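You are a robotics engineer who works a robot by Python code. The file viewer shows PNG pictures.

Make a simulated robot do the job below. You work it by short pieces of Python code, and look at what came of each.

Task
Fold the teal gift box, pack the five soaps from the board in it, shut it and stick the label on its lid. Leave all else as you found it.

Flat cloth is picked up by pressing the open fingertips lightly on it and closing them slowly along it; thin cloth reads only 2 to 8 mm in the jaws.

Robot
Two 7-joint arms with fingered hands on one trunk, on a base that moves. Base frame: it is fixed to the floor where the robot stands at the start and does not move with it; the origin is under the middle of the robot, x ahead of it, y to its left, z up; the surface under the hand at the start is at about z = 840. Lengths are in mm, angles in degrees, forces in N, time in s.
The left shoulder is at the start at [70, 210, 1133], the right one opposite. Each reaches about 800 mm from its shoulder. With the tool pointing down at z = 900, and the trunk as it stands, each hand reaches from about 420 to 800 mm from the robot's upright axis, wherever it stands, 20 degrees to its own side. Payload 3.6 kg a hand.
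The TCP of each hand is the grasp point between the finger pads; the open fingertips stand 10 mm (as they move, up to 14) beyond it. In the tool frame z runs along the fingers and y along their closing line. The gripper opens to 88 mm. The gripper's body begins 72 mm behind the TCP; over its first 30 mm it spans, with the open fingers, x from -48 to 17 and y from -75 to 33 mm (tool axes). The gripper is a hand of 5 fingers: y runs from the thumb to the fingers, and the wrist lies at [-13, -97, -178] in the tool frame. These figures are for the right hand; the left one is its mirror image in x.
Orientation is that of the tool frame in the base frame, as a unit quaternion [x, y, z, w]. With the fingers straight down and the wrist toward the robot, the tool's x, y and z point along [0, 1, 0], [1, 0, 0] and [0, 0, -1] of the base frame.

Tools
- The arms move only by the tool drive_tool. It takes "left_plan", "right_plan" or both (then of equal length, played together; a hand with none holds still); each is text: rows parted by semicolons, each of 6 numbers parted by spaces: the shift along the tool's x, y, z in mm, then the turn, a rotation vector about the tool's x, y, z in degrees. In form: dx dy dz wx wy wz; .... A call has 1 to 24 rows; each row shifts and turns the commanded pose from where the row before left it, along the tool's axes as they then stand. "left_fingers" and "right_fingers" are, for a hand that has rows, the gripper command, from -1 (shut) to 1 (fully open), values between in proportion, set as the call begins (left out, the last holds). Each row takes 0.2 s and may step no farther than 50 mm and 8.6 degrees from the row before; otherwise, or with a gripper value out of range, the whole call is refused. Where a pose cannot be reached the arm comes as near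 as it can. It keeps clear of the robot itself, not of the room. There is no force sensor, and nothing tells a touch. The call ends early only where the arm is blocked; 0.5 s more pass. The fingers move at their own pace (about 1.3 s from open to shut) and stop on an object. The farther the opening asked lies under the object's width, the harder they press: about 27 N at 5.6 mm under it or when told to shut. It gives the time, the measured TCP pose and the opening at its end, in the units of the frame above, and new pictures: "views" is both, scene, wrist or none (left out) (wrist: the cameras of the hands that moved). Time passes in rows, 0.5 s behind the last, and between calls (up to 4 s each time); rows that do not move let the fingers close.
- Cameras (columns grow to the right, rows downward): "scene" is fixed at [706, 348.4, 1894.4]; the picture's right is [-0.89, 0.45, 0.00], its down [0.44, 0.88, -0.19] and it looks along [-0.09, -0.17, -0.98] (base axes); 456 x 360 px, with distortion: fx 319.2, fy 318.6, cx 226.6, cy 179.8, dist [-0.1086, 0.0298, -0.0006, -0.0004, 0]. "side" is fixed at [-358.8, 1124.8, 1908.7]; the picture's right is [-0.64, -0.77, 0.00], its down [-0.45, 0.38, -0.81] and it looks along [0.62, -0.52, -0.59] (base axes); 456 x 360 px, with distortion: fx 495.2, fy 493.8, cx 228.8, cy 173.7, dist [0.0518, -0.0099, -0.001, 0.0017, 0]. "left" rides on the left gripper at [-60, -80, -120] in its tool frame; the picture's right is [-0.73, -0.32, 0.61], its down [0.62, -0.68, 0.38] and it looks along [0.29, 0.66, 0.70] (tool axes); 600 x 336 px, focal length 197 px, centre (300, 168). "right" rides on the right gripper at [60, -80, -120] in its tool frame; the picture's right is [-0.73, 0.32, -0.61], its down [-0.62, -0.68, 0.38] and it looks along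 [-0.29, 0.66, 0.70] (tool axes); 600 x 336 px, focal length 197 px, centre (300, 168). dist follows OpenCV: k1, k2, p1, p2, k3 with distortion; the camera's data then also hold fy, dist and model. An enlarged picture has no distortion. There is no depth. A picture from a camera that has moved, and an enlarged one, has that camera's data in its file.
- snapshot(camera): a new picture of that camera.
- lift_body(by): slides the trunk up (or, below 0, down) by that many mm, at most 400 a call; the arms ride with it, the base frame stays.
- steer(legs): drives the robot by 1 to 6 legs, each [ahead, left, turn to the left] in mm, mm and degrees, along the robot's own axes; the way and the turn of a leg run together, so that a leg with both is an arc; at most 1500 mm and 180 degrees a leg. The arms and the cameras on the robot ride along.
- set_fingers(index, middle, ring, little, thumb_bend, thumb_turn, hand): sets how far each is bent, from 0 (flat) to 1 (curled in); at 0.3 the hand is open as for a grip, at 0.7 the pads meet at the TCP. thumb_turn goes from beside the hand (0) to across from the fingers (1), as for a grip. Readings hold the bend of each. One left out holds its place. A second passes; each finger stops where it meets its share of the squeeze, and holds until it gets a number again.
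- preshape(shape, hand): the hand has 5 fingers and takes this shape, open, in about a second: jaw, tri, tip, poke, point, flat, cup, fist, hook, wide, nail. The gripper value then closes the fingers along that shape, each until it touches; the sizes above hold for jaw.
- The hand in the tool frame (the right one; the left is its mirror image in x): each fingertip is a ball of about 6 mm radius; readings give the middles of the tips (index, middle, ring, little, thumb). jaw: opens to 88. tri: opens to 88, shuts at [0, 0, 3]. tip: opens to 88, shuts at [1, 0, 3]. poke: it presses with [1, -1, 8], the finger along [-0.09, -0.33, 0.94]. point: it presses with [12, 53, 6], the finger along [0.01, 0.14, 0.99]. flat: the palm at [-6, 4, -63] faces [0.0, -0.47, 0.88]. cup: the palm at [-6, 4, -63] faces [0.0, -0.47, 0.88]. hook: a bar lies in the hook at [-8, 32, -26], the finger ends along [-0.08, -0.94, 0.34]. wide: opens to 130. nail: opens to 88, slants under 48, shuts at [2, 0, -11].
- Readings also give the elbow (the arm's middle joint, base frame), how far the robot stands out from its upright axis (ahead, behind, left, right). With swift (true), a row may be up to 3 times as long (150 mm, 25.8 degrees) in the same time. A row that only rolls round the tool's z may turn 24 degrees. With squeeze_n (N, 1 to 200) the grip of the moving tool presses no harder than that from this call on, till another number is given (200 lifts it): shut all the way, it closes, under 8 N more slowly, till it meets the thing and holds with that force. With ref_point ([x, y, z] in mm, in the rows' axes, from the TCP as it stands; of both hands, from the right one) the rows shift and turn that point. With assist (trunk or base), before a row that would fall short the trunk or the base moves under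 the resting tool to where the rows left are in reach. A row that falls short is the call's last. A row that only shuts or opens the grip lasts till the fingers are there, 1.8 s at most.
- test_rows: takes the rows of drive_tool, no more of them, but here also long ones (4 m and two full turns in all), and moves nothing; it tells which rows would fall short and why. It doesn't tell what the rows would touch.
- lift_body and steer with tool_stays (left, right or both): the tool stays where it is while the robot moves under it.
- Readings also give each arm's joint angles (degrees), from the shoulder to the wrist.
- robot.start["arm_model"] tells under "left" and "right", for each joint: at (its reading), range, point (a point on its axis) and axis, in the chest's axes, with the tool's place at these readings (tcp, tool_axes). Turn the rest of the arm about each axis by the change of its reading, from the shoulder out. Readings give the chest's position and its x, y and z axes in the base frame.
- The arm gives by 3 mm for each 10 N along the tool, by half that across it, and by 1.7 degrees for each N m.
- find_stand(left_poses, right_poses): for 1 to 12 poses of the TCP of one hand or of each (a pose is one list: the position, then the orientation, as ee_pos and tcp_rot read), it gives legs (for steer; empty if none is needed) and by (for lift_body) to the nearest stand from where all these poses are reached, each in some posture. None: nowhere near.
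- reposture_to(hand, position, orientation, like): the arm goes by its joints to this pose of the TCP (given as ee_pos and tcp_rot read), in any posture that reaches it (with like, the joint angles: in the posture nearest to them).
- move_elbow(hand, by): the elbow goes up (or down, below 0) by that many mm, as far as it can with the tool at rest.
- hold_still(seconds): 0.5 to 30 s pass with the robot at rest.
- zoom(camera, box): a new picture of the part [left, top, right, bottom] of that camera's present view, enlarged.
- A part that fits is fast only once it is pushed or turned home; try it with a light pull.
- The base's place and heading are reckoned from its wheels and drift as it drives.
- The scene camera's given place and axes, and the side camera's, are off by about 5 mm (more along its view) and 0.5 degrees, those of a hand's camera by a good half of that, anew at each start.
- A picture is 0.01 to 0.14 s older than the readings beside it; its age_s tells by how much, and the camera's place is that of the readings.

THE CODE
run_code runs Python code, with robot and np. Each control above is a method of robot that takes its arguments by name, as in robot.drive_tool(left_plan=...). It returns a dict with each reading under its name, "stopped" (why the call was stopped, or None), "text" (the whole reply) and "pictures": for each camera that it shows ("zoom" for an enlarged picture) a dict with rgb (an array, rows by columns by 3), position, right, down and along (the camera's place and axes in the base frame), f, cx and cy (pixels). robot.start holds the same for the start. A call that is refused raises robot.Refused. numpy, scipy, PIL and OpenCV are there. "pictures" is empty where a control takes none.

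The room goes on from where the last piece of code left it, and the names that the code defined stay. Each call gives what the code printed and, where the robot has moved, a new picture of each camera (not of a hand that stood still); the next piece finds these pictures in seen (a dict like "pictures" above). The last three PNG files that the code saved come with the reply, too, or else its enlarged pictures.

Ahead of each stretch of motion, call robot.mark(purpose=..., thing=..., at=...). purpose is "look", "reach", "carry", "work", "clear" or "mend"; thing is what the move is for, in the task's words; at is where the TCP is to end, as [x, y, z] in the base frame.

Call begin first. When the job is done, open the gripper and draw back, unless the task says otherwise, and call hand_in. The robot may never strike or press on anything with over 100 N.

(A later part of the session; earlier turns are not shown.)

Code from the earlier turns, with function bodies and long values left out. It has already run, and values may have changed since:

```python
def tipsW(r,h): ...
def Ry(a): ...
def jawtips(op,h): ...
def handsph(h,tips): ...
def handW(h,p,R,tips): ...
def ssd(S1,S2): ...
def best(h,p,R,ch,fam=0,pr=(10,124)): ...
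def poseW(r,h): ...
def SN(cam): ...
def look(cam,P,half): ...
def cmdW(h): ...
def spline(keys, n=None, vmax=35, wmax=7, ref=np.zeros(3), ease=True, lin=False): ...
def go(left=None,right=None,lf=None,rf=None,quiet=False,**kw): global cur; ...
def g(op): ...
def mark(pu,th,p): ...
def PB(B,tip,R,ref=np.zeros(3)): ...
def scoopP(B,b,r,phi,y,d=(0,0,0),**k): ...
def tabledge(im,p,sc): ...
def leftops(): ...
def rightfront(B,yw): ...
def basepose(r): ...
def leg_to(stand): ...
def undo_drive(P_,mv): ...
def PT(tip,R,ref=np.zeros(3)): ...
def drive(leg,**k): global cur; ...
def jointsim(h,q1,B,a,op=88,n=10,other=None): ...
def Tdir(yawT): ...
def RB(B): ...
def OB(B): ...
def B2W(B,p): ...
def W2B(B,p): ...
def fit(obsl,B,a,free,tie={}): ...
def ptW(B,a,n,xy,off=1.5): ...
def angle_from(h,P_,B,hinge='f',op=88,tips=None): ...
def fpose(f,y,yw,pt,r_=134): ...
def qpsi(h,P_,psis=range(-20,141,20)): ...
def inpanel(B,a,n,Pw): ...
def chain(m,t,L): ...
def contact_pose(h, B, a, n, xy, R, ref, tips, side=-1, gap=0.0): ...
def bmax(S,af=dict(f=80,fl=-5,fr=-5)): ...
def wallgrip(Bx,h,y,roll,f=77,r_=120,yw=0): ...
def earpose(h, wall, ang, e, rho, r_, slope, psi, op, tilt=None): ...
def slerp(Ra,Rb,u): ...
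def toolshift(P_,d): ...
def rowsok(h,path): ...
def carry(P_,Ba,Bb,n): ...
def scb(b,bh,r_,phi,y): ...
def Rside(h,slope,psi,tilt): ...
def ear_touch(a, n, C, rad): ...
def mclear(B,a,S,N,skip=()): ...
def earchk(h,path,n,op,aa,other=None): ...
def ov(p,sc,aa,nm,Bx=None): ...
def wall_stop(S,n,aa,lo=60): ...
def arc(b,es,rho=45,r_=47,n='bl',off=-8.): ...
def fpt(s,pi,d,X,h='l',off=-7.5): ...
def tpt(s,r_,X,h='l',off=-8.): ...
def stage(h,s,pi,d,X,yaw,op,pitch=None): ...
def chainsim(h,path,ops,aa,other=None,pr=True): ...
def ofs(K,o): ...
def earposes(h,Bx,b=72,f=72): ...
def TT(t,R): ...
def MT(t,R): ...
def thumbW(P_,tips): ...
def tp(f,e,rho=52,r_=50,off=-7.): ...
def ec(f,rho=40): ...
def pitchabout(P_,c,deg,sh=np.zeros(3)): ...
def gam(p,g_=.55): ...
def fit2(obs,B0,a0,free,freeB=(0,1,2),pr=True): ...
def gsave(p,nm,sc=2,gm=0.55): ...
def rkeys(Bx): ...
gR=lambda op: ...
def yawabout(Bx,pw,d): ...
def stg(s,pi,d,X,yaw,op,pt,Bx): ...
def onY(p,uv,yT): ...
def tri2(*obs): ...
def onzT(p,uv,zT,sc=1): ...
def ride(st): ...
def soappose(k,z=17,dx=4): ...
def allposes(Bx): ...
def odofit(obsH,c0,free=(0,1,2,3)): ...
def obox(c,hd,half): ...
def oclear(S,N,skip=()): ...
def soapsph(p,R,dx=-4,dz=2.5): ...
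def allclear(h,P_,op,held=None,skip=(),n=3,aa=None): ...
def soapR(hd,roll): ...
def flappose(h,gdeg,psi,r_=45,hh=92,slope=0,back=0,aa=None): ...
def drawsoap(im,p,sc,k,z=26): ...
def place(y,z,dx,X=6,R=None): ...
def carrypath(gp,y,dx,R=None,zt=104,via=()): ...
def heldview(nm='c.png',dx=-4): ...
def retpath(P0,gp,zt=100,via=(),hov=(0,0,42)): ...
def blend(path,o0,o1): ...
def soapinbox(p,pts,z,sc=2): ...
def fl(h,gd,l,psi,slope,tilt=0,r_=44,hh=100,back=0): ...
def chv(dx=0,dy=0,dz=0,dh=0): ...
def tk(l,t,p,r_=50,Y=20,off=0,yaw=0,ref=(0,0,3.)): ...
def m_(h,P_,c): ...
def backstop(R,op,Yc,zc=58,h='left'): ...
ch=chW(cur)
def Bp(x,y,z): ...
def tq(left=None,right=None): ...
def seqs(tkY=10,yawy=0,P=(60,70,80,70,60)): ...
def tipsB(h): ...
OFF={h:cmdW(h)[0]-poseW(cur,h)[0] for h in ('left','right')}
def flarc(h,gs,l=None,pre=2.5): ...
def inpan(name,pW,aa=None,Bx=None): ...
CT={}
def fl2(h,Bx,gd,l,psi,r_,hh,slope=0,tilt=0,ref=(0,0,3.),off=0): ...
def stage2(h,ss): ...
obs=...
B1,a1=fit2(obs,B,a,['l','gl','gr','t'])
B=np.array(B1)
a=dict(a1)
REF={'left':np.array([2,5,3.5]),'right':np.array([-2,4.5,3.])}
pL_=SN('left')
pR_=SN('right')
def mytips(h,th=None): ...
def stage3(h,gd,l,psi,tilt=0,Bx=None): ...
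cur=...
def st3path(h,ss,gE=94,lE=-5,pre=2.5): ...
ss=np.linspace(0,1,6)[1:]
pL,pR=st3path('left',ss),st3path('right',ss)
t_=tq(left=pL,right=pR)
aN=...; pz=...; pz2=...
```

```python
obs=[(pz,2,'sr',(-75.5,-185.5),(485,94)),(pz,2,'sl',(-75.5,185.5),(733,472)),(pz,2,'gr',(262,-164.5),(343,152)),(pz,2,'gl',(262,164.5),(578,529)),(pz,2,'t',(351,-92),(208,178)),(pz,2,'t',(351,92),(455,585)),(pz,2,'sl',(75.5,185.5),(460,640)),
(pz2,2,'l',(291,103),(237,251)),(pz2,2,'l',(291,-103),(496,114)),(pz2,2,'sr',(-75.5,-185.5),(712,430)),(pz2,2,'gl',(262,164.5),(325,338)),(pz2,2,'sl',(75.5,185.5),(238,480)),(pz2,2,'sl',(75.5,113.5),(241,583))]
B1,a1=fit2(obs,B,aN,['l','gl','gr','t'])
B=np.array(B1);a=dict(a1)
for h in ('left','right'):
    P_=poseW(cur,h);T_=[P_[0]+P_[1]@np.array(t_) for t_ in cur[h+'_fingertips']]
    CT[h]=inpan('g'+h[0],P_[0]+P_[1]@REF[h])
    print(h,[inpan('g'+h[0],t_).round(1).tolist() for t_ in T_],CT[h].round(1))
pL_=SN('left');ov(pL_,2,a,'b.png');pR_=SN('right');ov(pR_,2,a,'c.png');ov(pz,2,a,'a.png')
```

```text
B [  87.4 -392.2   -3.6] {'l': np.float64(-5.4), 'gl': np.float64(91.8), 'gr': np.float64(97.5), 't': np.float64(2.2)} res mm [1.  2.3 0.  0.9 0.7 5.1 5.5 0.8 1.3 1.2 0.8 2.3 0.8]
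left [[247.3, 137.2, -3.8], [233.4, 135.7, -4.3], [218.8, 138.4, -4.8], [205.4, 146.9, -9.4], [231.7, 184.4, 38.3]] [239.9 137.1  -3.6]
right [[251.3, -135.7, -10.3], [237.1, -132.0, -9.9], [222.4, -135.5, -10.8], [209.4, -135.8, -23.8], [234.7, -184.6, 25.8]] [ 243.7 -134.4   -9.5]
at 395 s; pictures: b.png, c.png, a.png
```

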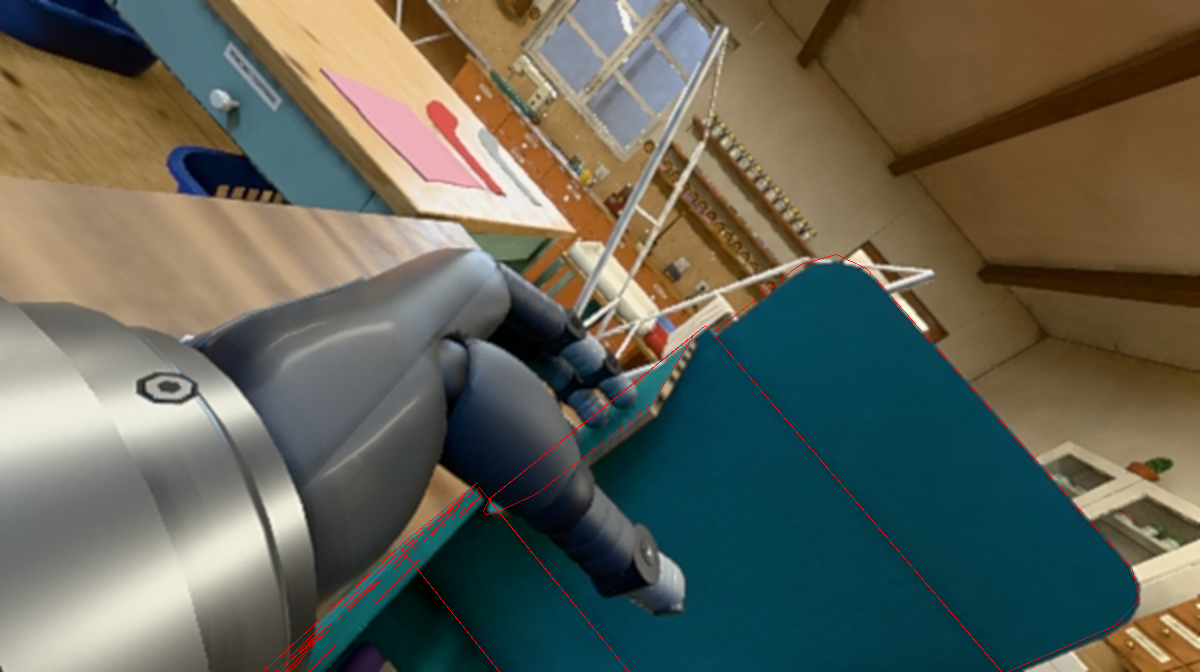

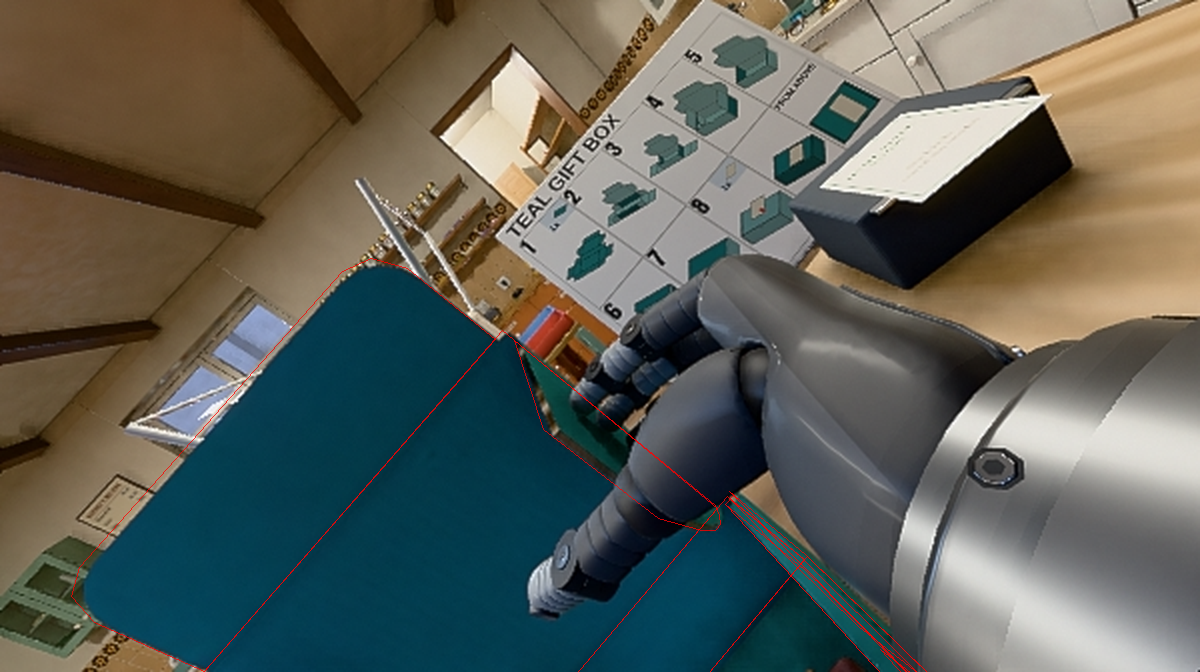

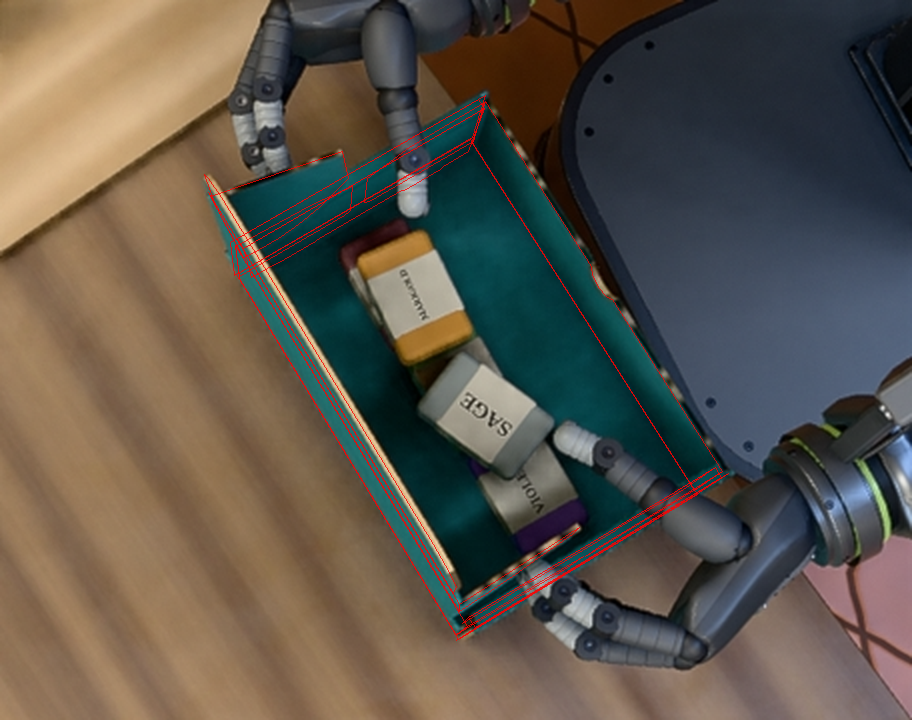

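```python
def hingearc(h,C0,ref,dls,psis,tilts,dz):
    pb=W2B(B,C0[0]+C0[1]@ref);hp=np.array([74,0,73.5]);out=[]
    for dl,ps_,tl,z_ in zip(dls,psis,tilts,dz):
        q=hp+Ry(-dl)@(pb-hp)+[0,0,z_]
        out.append(PB(B,q,Rside(h,0,ps_,tl),ref))
    return out
C0={h:cmdW(h) for h in ('left','right')}
dls=np.array([5,11,18,25,31,37,42,46.]);psis=np.interp(dls,[0,46],[48,45]);tilts=-dls/46*5;dz=-np.minimum(dls/8,1.5)
PP={h:hingearc(h,C0[h],REF[h],dls,psis,tilts,dz) for h in C0}
print([W2B(B,p_[0]).round(0).tolist() for p_ in PP['right']])
t_=tq(left=PP['left'],right=PP['right']);print(t_)
if 'every row' in t_[0]:
    mark('work','lid of the gift box',PP['right'][-1][0])
    r=go(left=PP['left'][:4],right=PP['right'][:4])
    aN=dict(a,l=a['l']+25)
    pz=look('scene',B2W(B,(0,0,110)),170);ov(pz,2,aN,'a.png')
    pz2=look('side',B2W(B,(0,0,130)),200);ov(pz2,2,aN,'b.png')
```

```text
[[39.0, -103.0, 174.0], [29.0, -103.0, 169.0], [18.0, -103.0, 163.0], [7.0, -103.0, 156.0], [-1.0, -103.0, 149.0], [-9.0, -103.0, 142.0], [-14.0, -103.0, 135.0], [-18.0, -103.0, 129.0]]
['every row is in reach']
left T [  98.  -289.   150.9] err(T) [0.7 0.6 0. ] rot [ 0.1  0.1 -0.1] open 48.9 bend [0.71, 0.69, 0.71, 0.72, 0.11, 1.0] q [-19.  33. -21. 124. 110.  34.  -1.]
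right T [  87.3 -497.4  157.6] err(T) [-0.8 -1.8  1.2] rot [-0.4 -0.1  0. ] open 47.4 bend [0.71, 0.7, 0.71, 0.69, 0.1, 1.0] q [-10.   6. -27. 116. -54. -18. 143.]
at 397 s; pictures: scene, right, left, side, a.png, b.png
```

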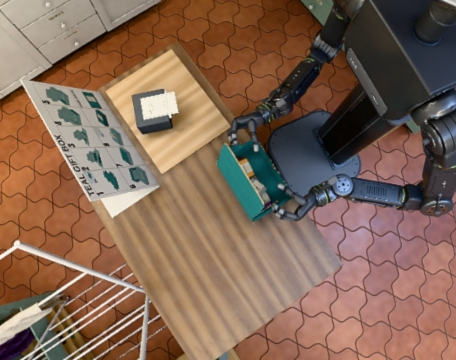

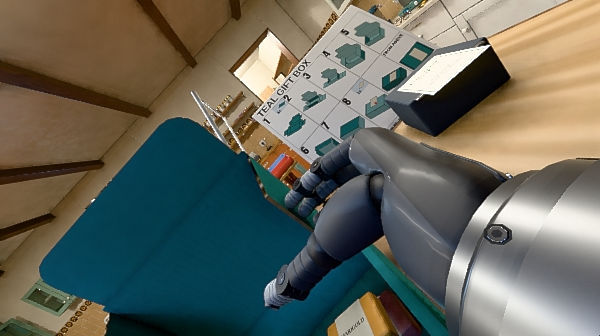

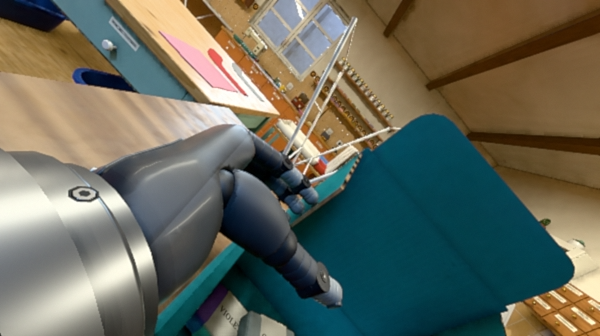

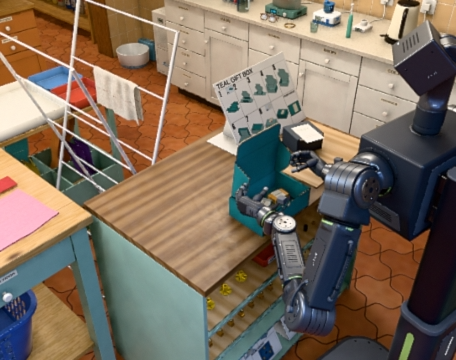

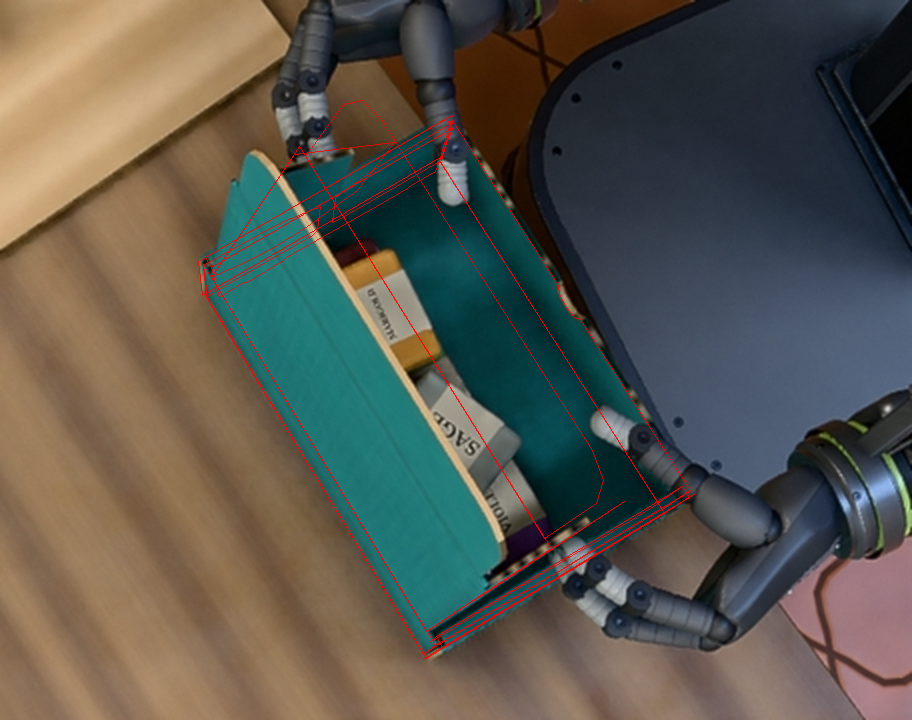

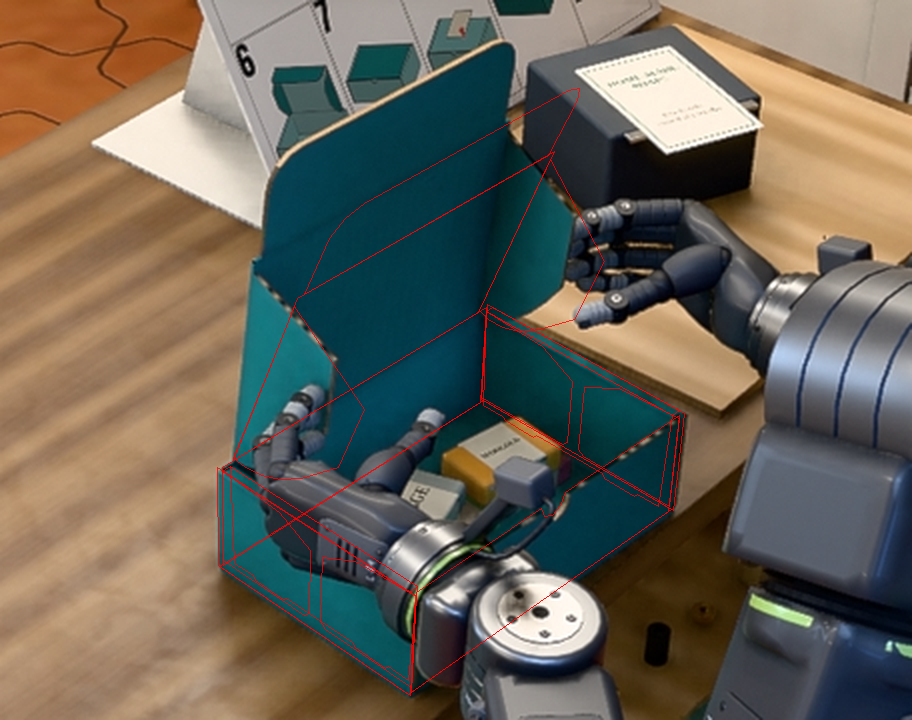

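```python
obs=[(pz,2,'sl',(75.5,185.5),(427,659)),(pz,2,'gr',(262,-164.5),(353,153)),(pz,2,'gl',(262,164.5),(588,521)),(pz,2,'t',(351,-92),(255,153)),(pz,2,'t',(351,92),(503,552)),(pz,2,'l',(291,-103),(233,180)),(pz,2,'l',(291,103),(485,580)),
(pz2,2,'l',(291,103),(255,260)),(pz2,2,'l',(291,-103),(509,123)),(pz2,2,'sr',(-75.5,-185.5),(687,415)),(pz2,2,'gl',(262,164.5),(333,357)),(pz2,2,'sl',(75.5,185.5),(217,468)),(pz2,2,'sl',(75.5,113.5),(219,565)),(pz2,2,'gr',(262,-164.5),(574,210))]
B1,a1=fit2(obs,B,dict(a,l=5),['l','gl','gr','t'])
B=np.array(B1);a=dict(a1)
for h in ('left','right'):
    P_=poseW(cur,h);T_=[P_[0]+P_[1]@np.array(t_) for t_ in cur[h+'_fingertips']]
    CT[h]=inpan('g'+h[0],P_[0]+P_[1]@REF[h])
    print(h,[inpan('g'+h[0],t_).round(1).tolist() for t_ in T_],CT[h].round(1))
q1=look('scene',B2W(B,(50,103,85)),55);gsave(q1,'a.png',2,0.7)
q2=look('side',B2W(B,(45,-103,90)),60);gsave(q2,'b.png',2,0.7)
q3=look('side',B2W(B,(55,103,85)),55);gsave(q3,'c.png',2,0.7)
```

```text
B [  87.9 -392.3   -3.6] {'l': np.float64(6.0), 'gl': np.float64(92.7), 'gr': np.float64(96.9), 't': np.float64(-1.1)} res mm [5.1 0.5 1.3 0.5 3.9 0.2 3.6 1.2 3.  1.5 0.9 0.4 0.7 2.8]
left [[235.4, 158.0, -4.7], [221.1, 158.5, -5.5], [207.4, 163.3, -6.1], [195.4, 173.4, -11.1], [226.9, 209.2, 34.6]] [228.  158.9  -4.6]
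right [[242.2, -156.0, -10.2], [227.2, -155.2, -9.7], [213.6, -159.9, -11.3], [201.0, -161.8, -24.7], [232.0, -207.3, 24.8]] [ 234.5 -155.8   -9.6]
at 397 s; pictures: a.png, b.png, c.png
```

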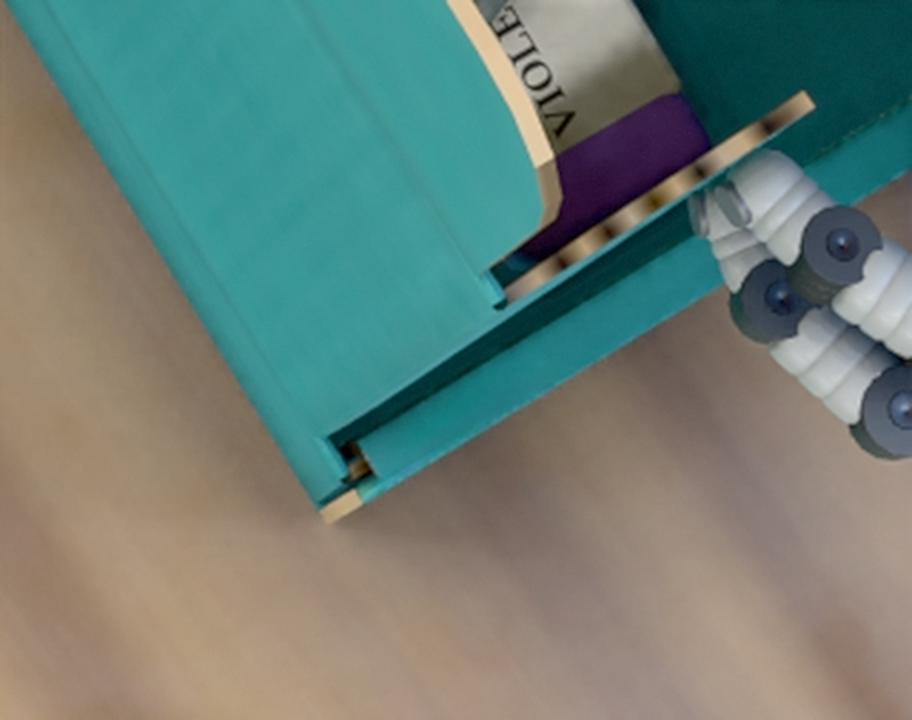

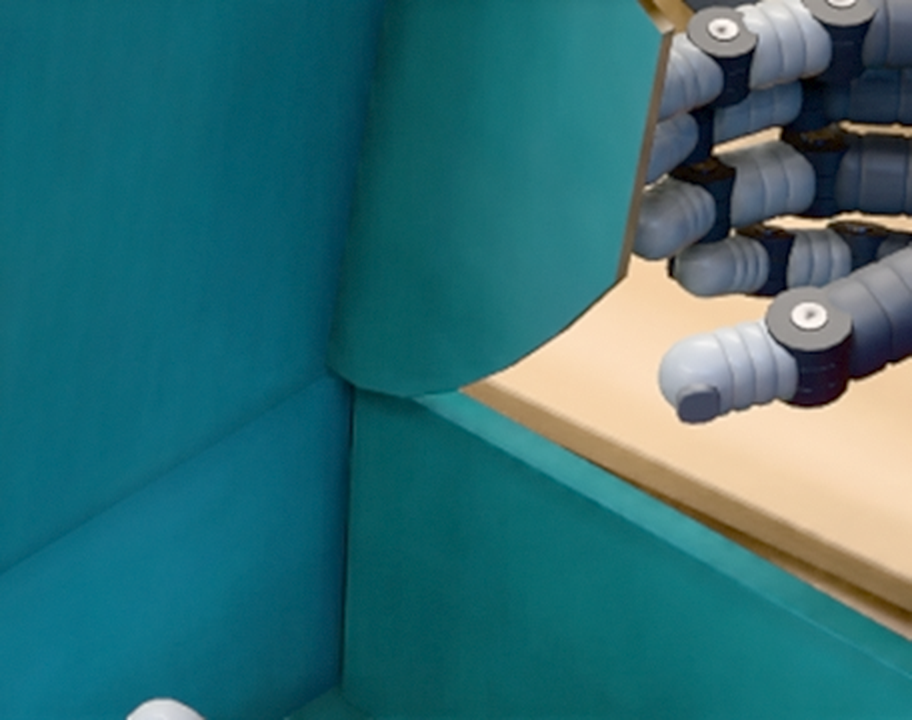

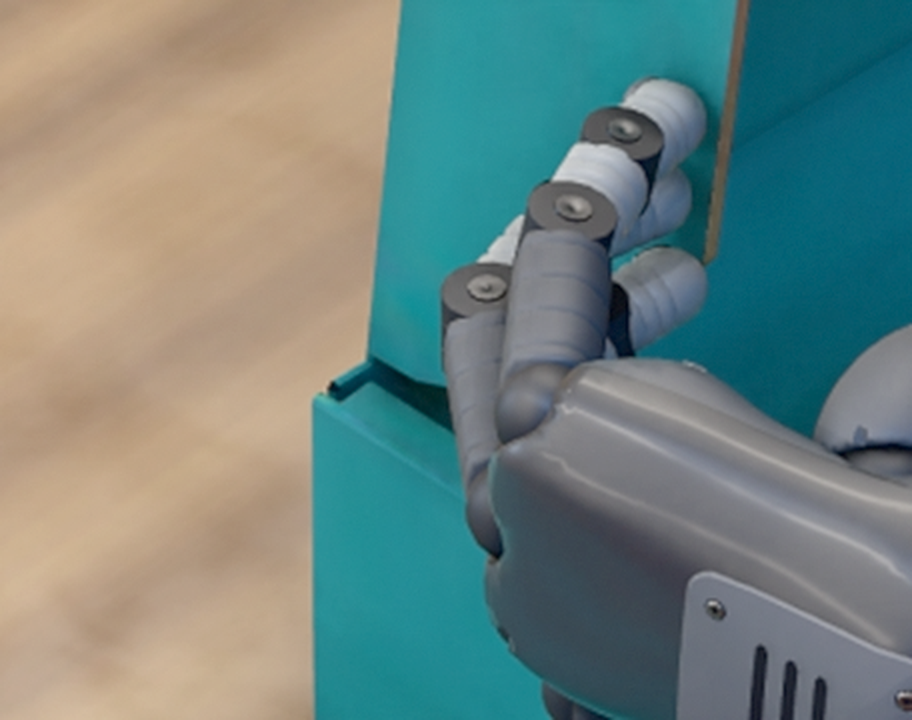

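```python
def fpose2(h,gd,r_,hh,psi,off=-7.5,l=None): return fl2(h,B,gd,a['l'] if l is None else l,psi,r_,hh,0,0,REF[h],off=off)
YS=2.3  # hands read this much to the right of the box model
def ysh(P_,d=0,h='left'): return (P_[0]+RB(B)@np.array([0,-YS-(d if h=='left' else -d),0]),P_[1])
PP={}
for h in ('left','right'):
    sg=1 if h=='left' else -1
    c0=cmdW(h);e=ysh(fpose2(h,66,44,96,46))
    k1=(c0[0]+RB(B)@np.array([3,sg*13,2]),slerp(c0[1],e[1],0.5))
    PP[h]=[k1,e];print(W2B(B,c0[0]).round(0),W2B(B,e[0]).round(0))
t_=tq(left=PP['left'],right=PP['right']);print(t_)
mark('mend','lid flaps of the gift box',PP['right'][-1][0])
r=go(left=PP['left'],right=PP['right'])
pz=look('scene',B2W(B,(20,0,110)),170);ov(pz,2,a,'a.png')
pz2=look('side',B2W(B,(20,0,130)),200);ov(pz2,2,a,'b.png')
```

```text
[  3. 103. 151.] [ 21. 124. 167.]
[   7. -103.  156.] [  22. -129.  167.]
['every row is in reach']
left T [ 117.1 -269.1  167. ] err(T) [ 0.4  0.5 -0.1] rot [ 0.2 -0.1 -0.1] open 48.9 bend [0.71, 0.7, 0.71, 0.72, 0.12, 1.0] q [-16.  40. -19. 126. 124.  35.  -6.]
right T [  99.6 -522.8  166.3] err(T) [-1.7 -0.5 -0.8] rot [-0.2 -0.2 -0.1] open 48.0 bend [0.71, 0.71, 0.71, 0.69, 0.1, 1.0] q [ -5.  14. -29. 118. -42. -25. 140.]
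at 398 s; pictures: scene, right, left, side, a.png, b.png
```

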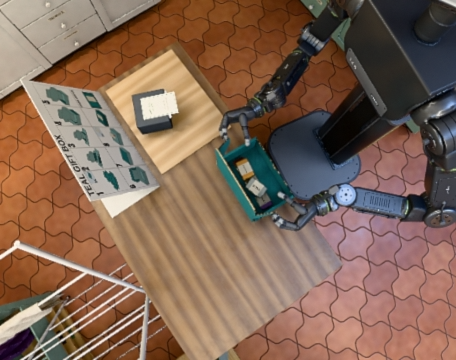

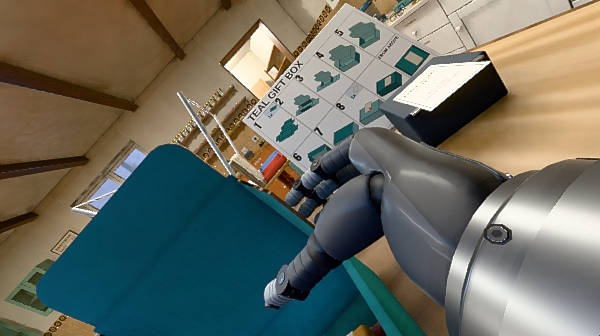

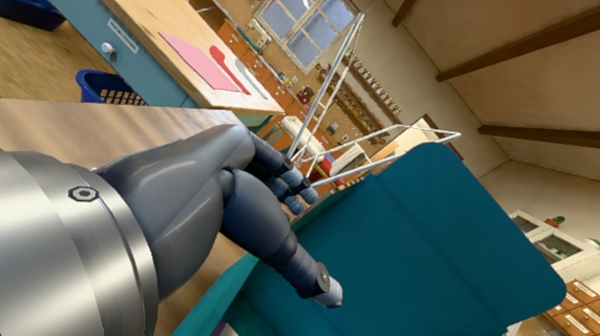

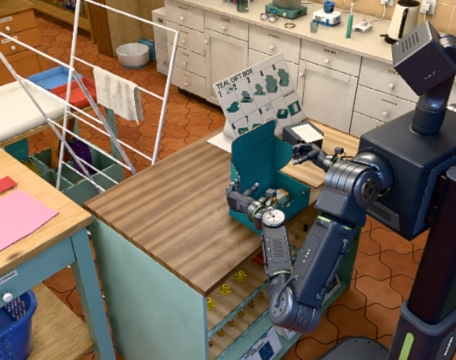

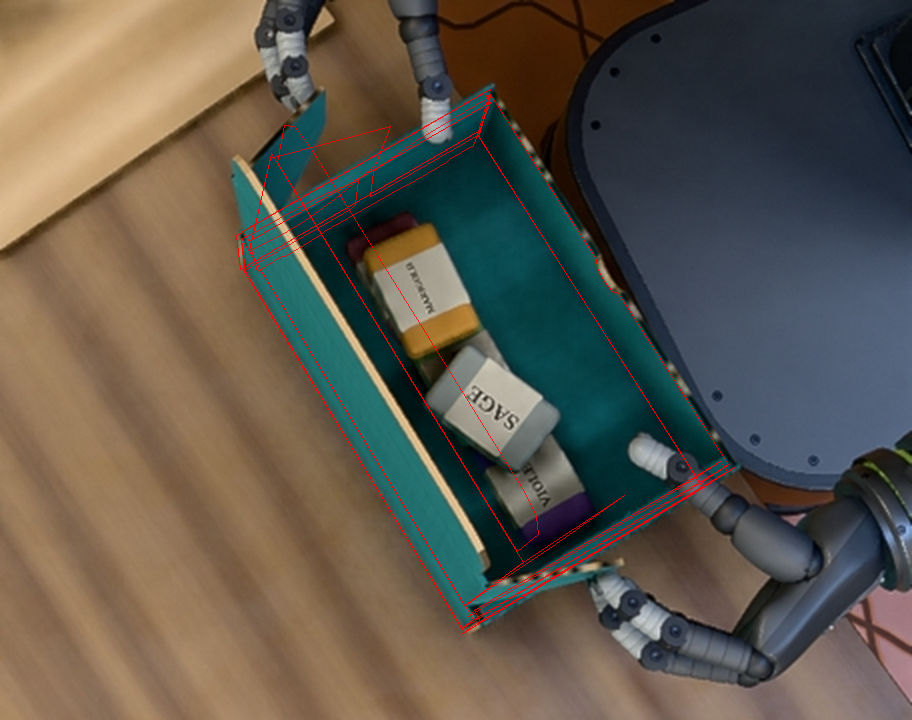

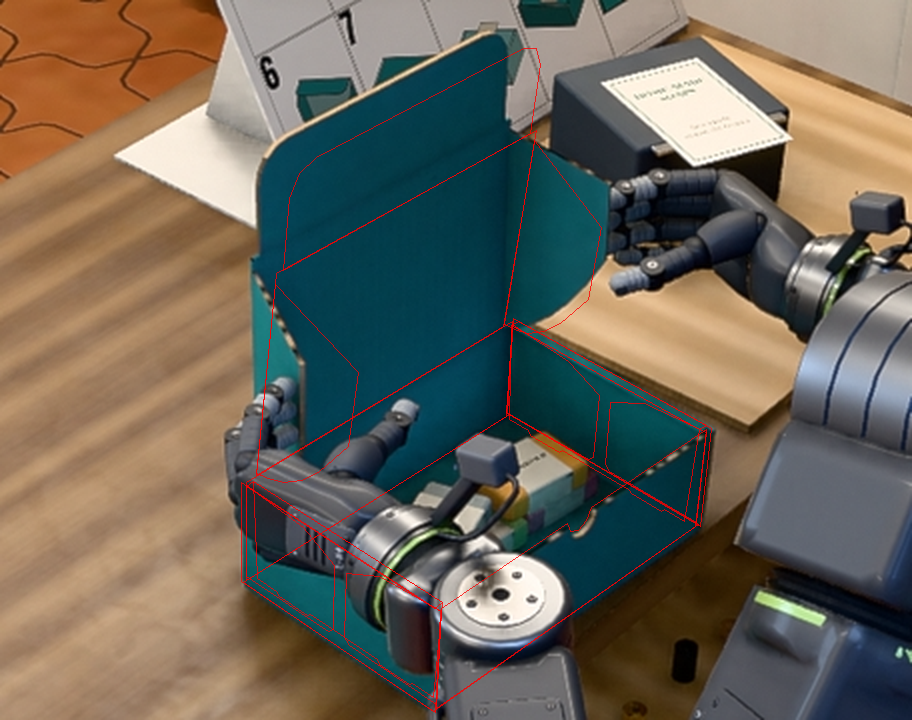

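```python
obs=[(pz,2,'sl',(75.5,185.5),(467,635)),(pz,2,'sl',(-75.5,185.5),(738,467)),(pz,2,'sr',(-75.5,-185.5),(493,85)),(pz,2,'gr',(262,-164.5),(322,90)),(pz,2,'gl',(262,164.5),(622,564)),(pz,2,'t',(351,-92),(237,160)),(pz,2,'t',(351,92),(485,557)),
(pz2,2,'l',(291,103),(252,259)),(pz2,2,'l',(291,-103),(510,121)),(pz2,2,'sr',(-75.5,-185.5),(714,430)),(pz2,2,'gl',(262,164.5),(299,348)),(pz2,2,'sl',(75.5,113.5),(242,583)),(pz2,2,'gr',(262,-164.5),(610,183))]
B1,a1=fit2(obs,B,dict(a,l=-2,gl=70,gr=70),['l','gl','gr','t'])
B=np.array(B1);a=dict(a1)
for h in ('left','right'):
    P_=poseW(cur,h);T_=[P_[0]+P_[1]@np.array(t_) for t_ in cur[h+'_fingertips']]
    CT[h]=inpan('g'+h[0],P_[0]+P_[1]@REF[h])
    print(h,[inpan('g'+h[0],t_).round(1).tolist() for t_ in T_],CT[h].round(1))
q1=look('scene',tipsW(cur,'left')[0] if False else poseW(cur,'left')[0],45);gsave(q1,'a.png',2,0.7)
q2=look('scene',poseW(cur,'right')[0],45);gsave(q2,'b.png',2,0.7)
```

```text
B [  87.1 -391.7   -3.6] {'l': np.float64(-2.1), 'gl': np.float64(70.1), 'gr': np.float64(69.4), 't': np.float64(0.6)} res mm [6.2 0.8 2.4 0.4 0.4 0.7 2.3 1.  2.3 0.7 7.7 0.2 0.5]
left [[243.1, 156.7, -4.6], [229.0, 156.7, -4.5], [214.8, 159.5, -4.7], [201.9, 169.6, -6.1], [229.8, 188.3, 50.8]] [235.7 156.8  -4.3]
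right [[241.8, -162.0, -9.1], [227.8, -161.5, -7.8], [213.7, -163.6, -8.7], [200.8, -170.3, -20.1], [228.0, -190.6, 45.7]] [ 234.9 -161.1   -8.4]
at 398 s; pictures: a.png, b.png
```

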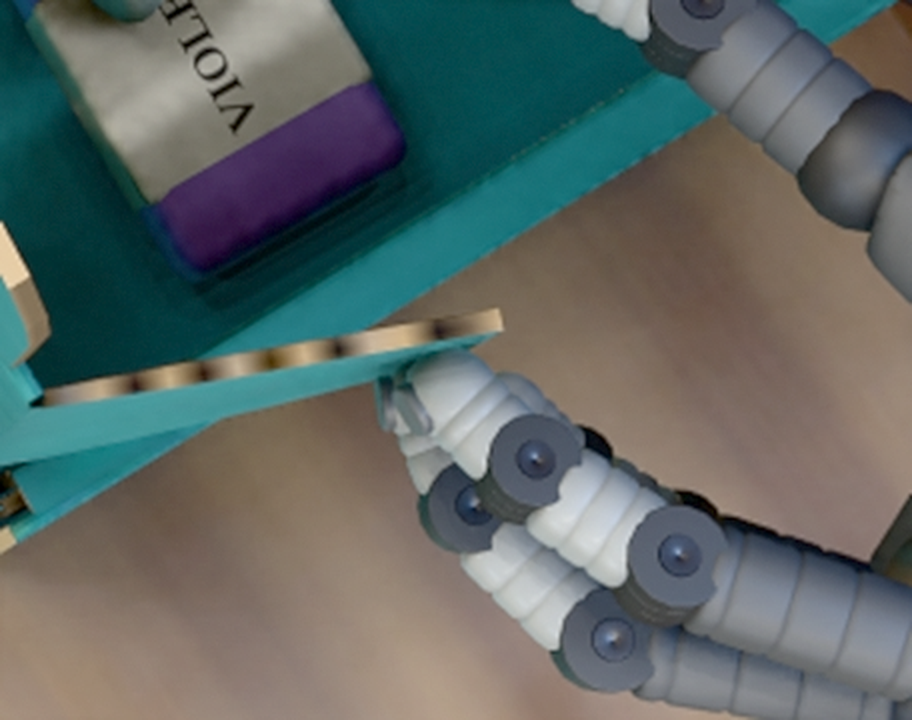

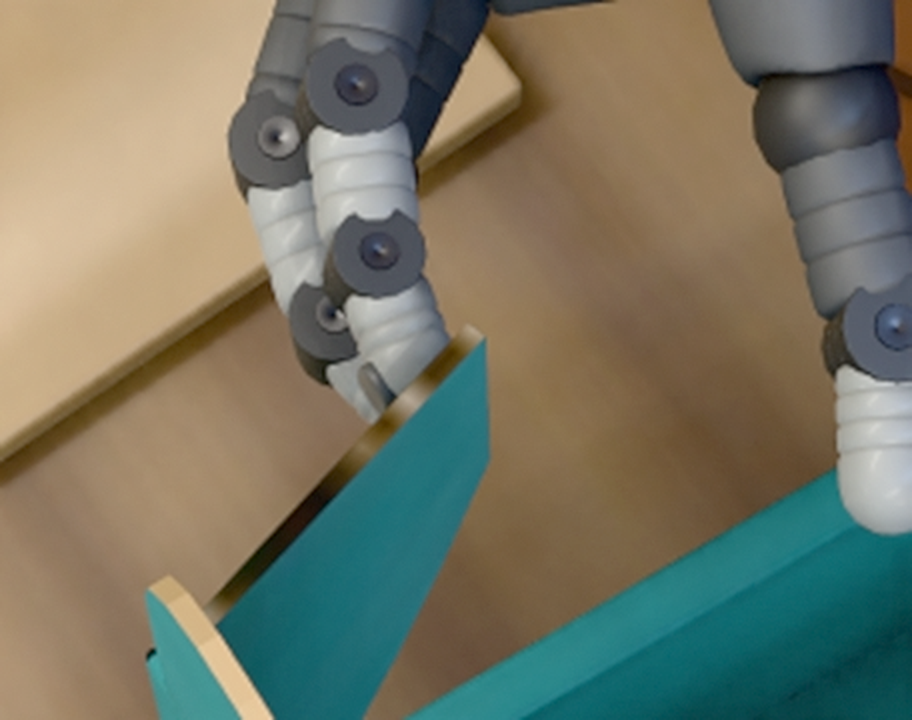

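```python
S_,N_=handsph('right',jawtips(88,'right'))
print([(n,s.round(0).tolist()) for s,n in zip(S_,N_) if n in('Itip','Imid')])
REF2={'left':np.array([2,49.5,2.5]),'right':np.array([-2,49.5,2.5])}
def jp(h,gd,l,psi,tilt,r_,hh=97,off=-7.0,dz=0):
    P_=fl2(h,B,gd,l,psi,r_,hh,0,tilt,REF2[h],off=off);return (P_[0]+RB(B)@np.array([0,-YS,dz]),P_[1])
for psi,t0,t1 in ((36,15,-5),(36,10,-10),(32,15,-5),(40,15,0),(32,10,-15)):
    K={h:[jp(h,66,-2,psi+4,t0,38),jp(h,92,-2,psi,t0,35),jp(h,96,20,psi,(t0+t1)/2,35),jp(h,100,45,psi,t1,34)] for h in REF2}
    print(psi,t0,t1,tq(left=K['left'],right=K['right']))
    for h in K:
        out=[]
        for P_,(gd,l) in zip(K[h],((66,-2),(92,-2),(96,20),(100,45))):
            S,N=handW(h,*P_,jawtips(88,h));N=list(N);ids=[i for i,n in enumerate(N) if n not in('Itip','Mtip','Rtip')]
            c=sorted(mclear(B,dict(a,gl=gd,gr=gd,l=l),S[ids],[N[i] for i in ids])+oclear(S,N,()))[0];out.append((round(c[0]),c[1],round(best(h,*P_,ch)[0])))
        print('   ',h,out)
    print('   hands apart',[round(ssd(handW('left',*x,jawtips(88,'left'))[0],handW('right',*y,jawtips(88,'right'))[0])) for x,y in zip(K['left'],K['right'])])
```

```text
[('Imid', [6.0, 42.0, -27.0, 8.0]), ('Imid', [6.0, 45.0, -17.0, 7.0]), ('Imid', [5.0, 48.0, -7.0, 6.0]), ('Itip', [5.0, 49.0, -2.0, 6.0]), ('Itip', [5.0, 49.0, 2.0, 6.0])]
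36 15 -5 ['every row is in reach']
    left [(1, 'gl:Imid', 7), (4, 'gl:Imid', 7), (4, 'gl:Imid', 10), (2, 'pl:Ltip', 22)]
    right [(5, 'gr:Imid', 17), (8, 'gr:Imid', 17), (8, 'gr:Imid', 19), (4, 'pr:Ltip', 11)]
   hands apart [110, 89, 84, 79]
36 10 -10 ['every row is in reach']
    left [(0, 'gl:Imid', 9), (4, 'gl:Imid', 9), (4, 'gl:Imid', 14), (1, 'pl:Ltip', 27)]
    right [(5, 'gr:Imid', 19), (8, 'gr:Imid', 19), (8, 'gr:Imid', 22), (3, 'pr:Ltip', 25)]
   hands apart [110, 89, 84, 79]
32 15 -5 ['every row is in reach']
    left [(1, 'gl:Imid', 7), (4, 'gl:Imid', 8), (4, 'gl:Imid', 11), (2, 'pl:Ltip', 23)]
    right [(6, 'gr:Imid', 17), (9, 'gr:Imid', 17), (9, 'gr:Imid', 19), (4, 'pr:Ltip', 15)]
   hands apart [121, 101, 96, 91]
40 15 0 ['every row is in reach']
    left [(0, 'gl:Ltip', 6), (3, 'gl:Imid', 6), (3, 'gl:Imid', 8), (3, 'pl:Ltip', 11)]
    right [(4, 'gr:Imid', 17), (8, 'gr:Imid', 17), (8, 'gr:Imid', 18), (4, 'pr:Ltip', 6)]
   hands apart [100, 78, 73, 68]
32 10 -15 ['every row is in reach']
    left [(1, 'gl:Imid', 10), (4, 'gl:Imid', 10), (4, 'gl:Imid', 17), (1, 'pl:Ltip', 32)]
    right [(5, 'gr:Imid', 19), (9, 'gr:Imid', 19), (9, 'gr:Imid', 24), (4, 'pr:Ltip', 34)]
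   hands apart [121, 101, 96, 91]
at 398 s; pictures: scene, side
```

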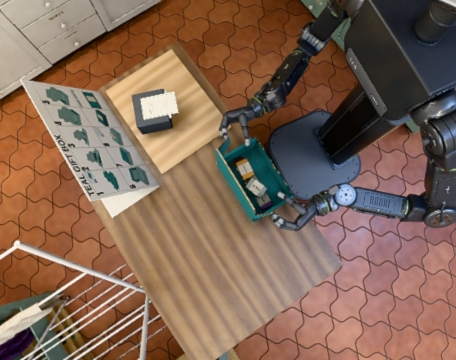

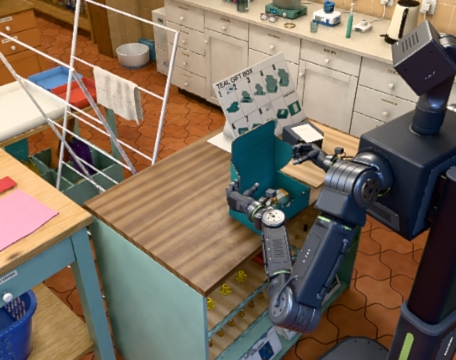

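```python
PP={}
for h in ('left','right'):
    sg=1 if h=='left' else -1
    k1=jp(h,54,-2,40,6,40,101)
    p1=spline([cmdW(h),k1],n=5)
    p2=[jp(h,gd,-2,np.interp(gd,[54,92],[40,33]),8,np.interp(gd,[62,92],[39,35.5]),101,off=-7+np.interp(gd,[62,80],[0,2.0])) for gd in (63,72,80,87,92)]
    PP[h]=ofs(p1[:0],0)+blend(p1,np.zeros(3),OFF[h]*0.7)+ofs(p2,OFF[h]*0.7)
t_=tq(left=PP['left'],right=PP['right']);print(t_)
if 'every row' in t_[0]:
    mark('work','lid flaps of the gift box',PP['right'][-1][0])
    r=go(left=PP['left'],right=PP['right'],lf=g(88),rf=gR(88))
    aN=dict(a,gl=92,gr=92)
    pz=look('scene',B2W(B,(20,0,110)),170);ov(pz,2,aN,'a.png')
    pz2=look('side',B2W(B,(20,0,130)),200);ov(pz2,2,aN,'b.png')
    for h in ('left','right'): print(h,tipsB(h).round(1).tolist(),np.round(cur[h+'_fingertips']).tolist())
```

```text
['every row is in reach']
left T [  92.3 -311.7  183.4] err(T) [0.8 0.8 0.5] rot [0.2 0.1 0.3] open 80.5 bend [0.31, 0.29, 0.3, 0.31, 0.34, 0.97] q [-10.  51. -26. 134. 147.  36. -15.]
right T [  81.9 -476.5  183.5] err(T) [-0.8 -1.4 -1.2] rot [-0.1 -0.  -0.3] open 89.3 bend [0.3, 0.3, 0.3, 0.3, 0.3, 0.97] q [  6.  26. -40. 125. -18. -36. 133.]
left [[43.3, 105.7, 183.3], [42.1, 105.8, 168.1], [38.4, 106.8, 154.8], [25.6, 119.1, 143.8], [-41.5, 51.8, 189.1]] [[-6.0, 50.0, 2.0], [9.0, 51.0, 3.0], [23.0, 50.0, 1.0], [36.0, 47.0, -16.0], [0.0, -51.0, 1.0]]
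right [[43.5, -110.3, 182.8], [42.4, -110.2, 168.0], [38.8, -114.0, 155.0], [25.9, -124.4, 143.2], [-41.2, -56.4, 189.6]] [[5.0, 50.0, 2.0], [-10.0, 51.0, 3.0], [-23.0, 51.0, -1.0], [-36.0, 48.0, -16.0], [0.0, -50.0, 1.0]]
at 401 s; pictures: scene, right, left, side, a.png, b.png
```

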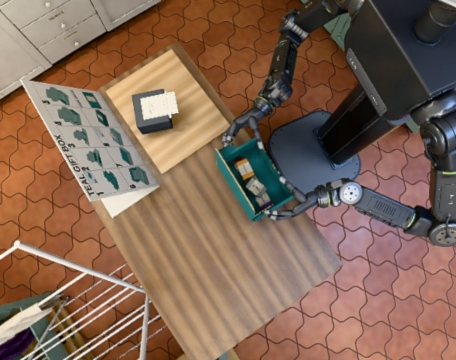

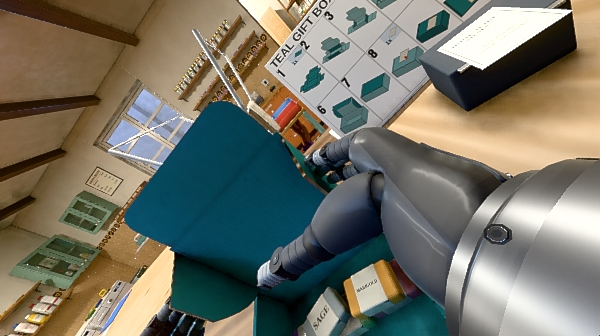

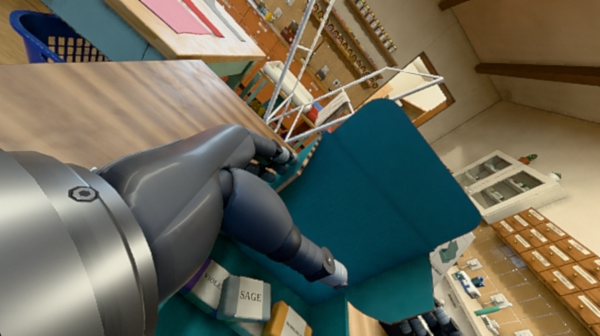

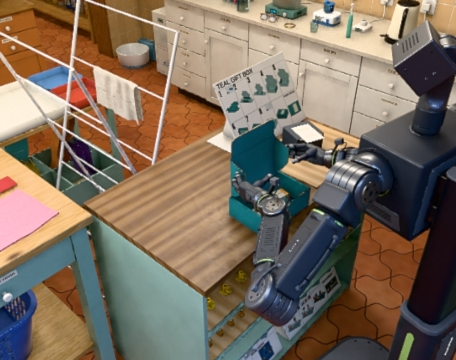

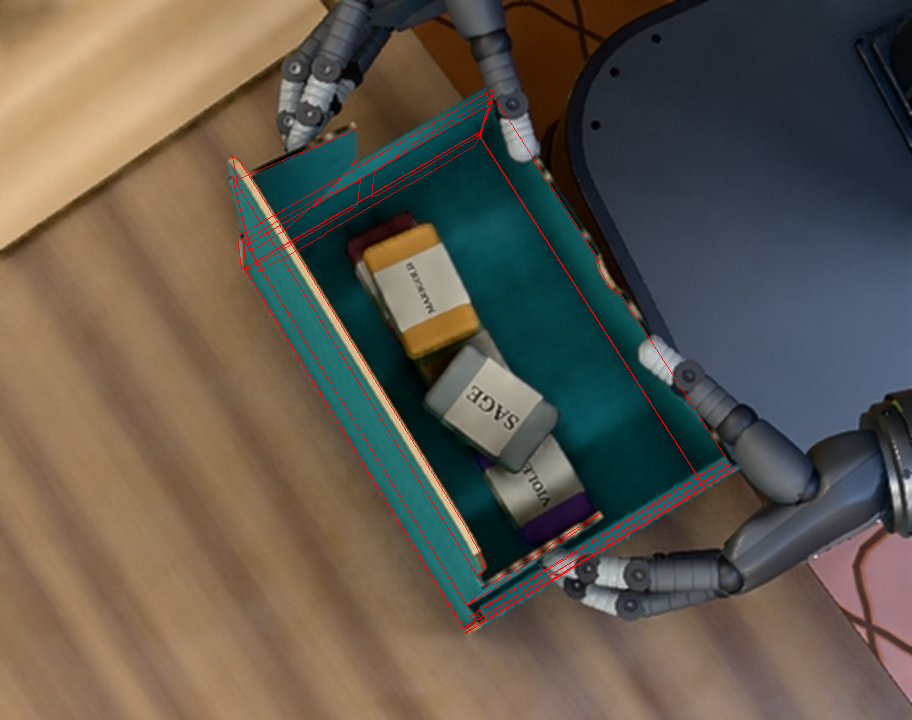

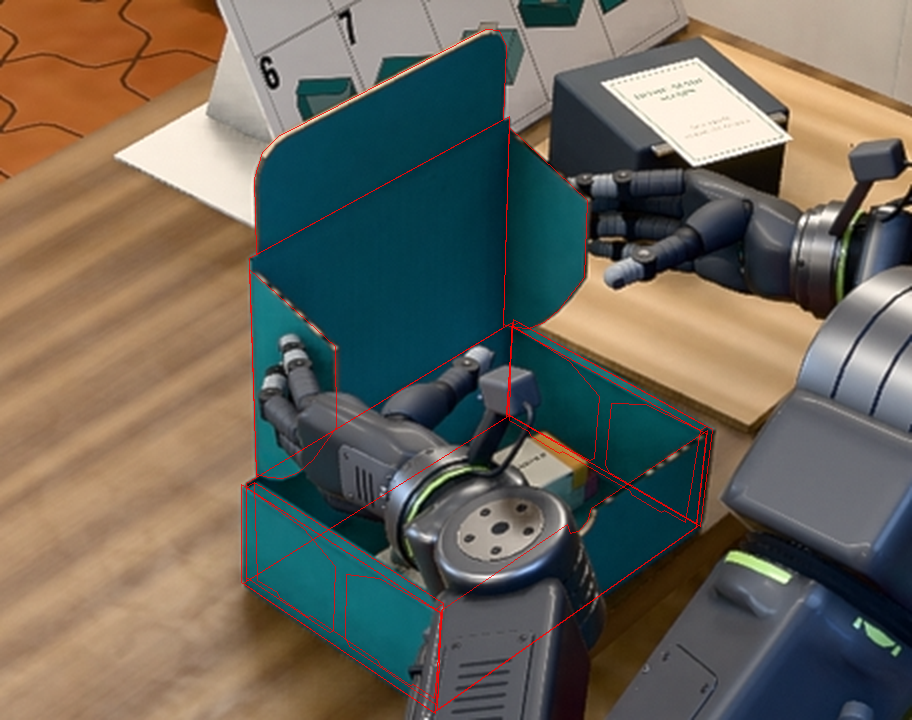

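```python
a=dict(aN)
def pull(h,ls,r0=35.5,hh=101,Bx=None):
    out=[]
    for l in ls:
        gd=np.interp(l,[-2,15,42],[92,97.5,102]);tl=np.interp(l,[-2,42],[8,-15])
        out.append(jp(h,gd,l,33,tl,r0-0.1*(gd-92),hh,off=-5,dz=-np.interp(l,[-2,6],[0,2.5])))
    return ofs(out,OFF[h]*0.7)
ls=[2,6,10.5,15]
t_=tq(left=pull('left',ls+[25,35,42]),right=pull('right',ls+[25,35,42]));print(t_)
if 'every row' in t_[0]:
    mark('work','lid of the gift box',pull('right',[42])[0][0])
    r=go(left=pull('left',ls),right=pull('right',ls))
    aN=dict(a,gl=97.5,gr=97.5,l=15)
    pz=look('scene',B2W(B,(0,0,110)),170);ov(pz,2,aN,'a.png')
    pz2=look('side',B2W(B,(0,0,130)),200);ov(pz2,2,aN,'b.png')
```

```text
['every row is in reach']
left T [  62.7 -312.6  161.5] err(T) [0.1 1.4 1.5] rot [-0.1 -0.   0.3] open 79.7 bend [0.37, 0.3, 0.3, 0.31, 0.34, 0.97] q [-24.  36. -17. 129. 117.  21.  -5.]
right T [  52.1 -471.8  162.1] err(T) [-1.9 -1.8  0.3] rot [-0.  -0.3 -0.2] open 88.5 bend [0.3, 0.3, 0.3, 0.3, 0.3, 0.97] q [ -8.  19. -33. 121. -36. -18. 135.]
at 403 s; pictures: scene, right, left, side, a.png, b.png
```

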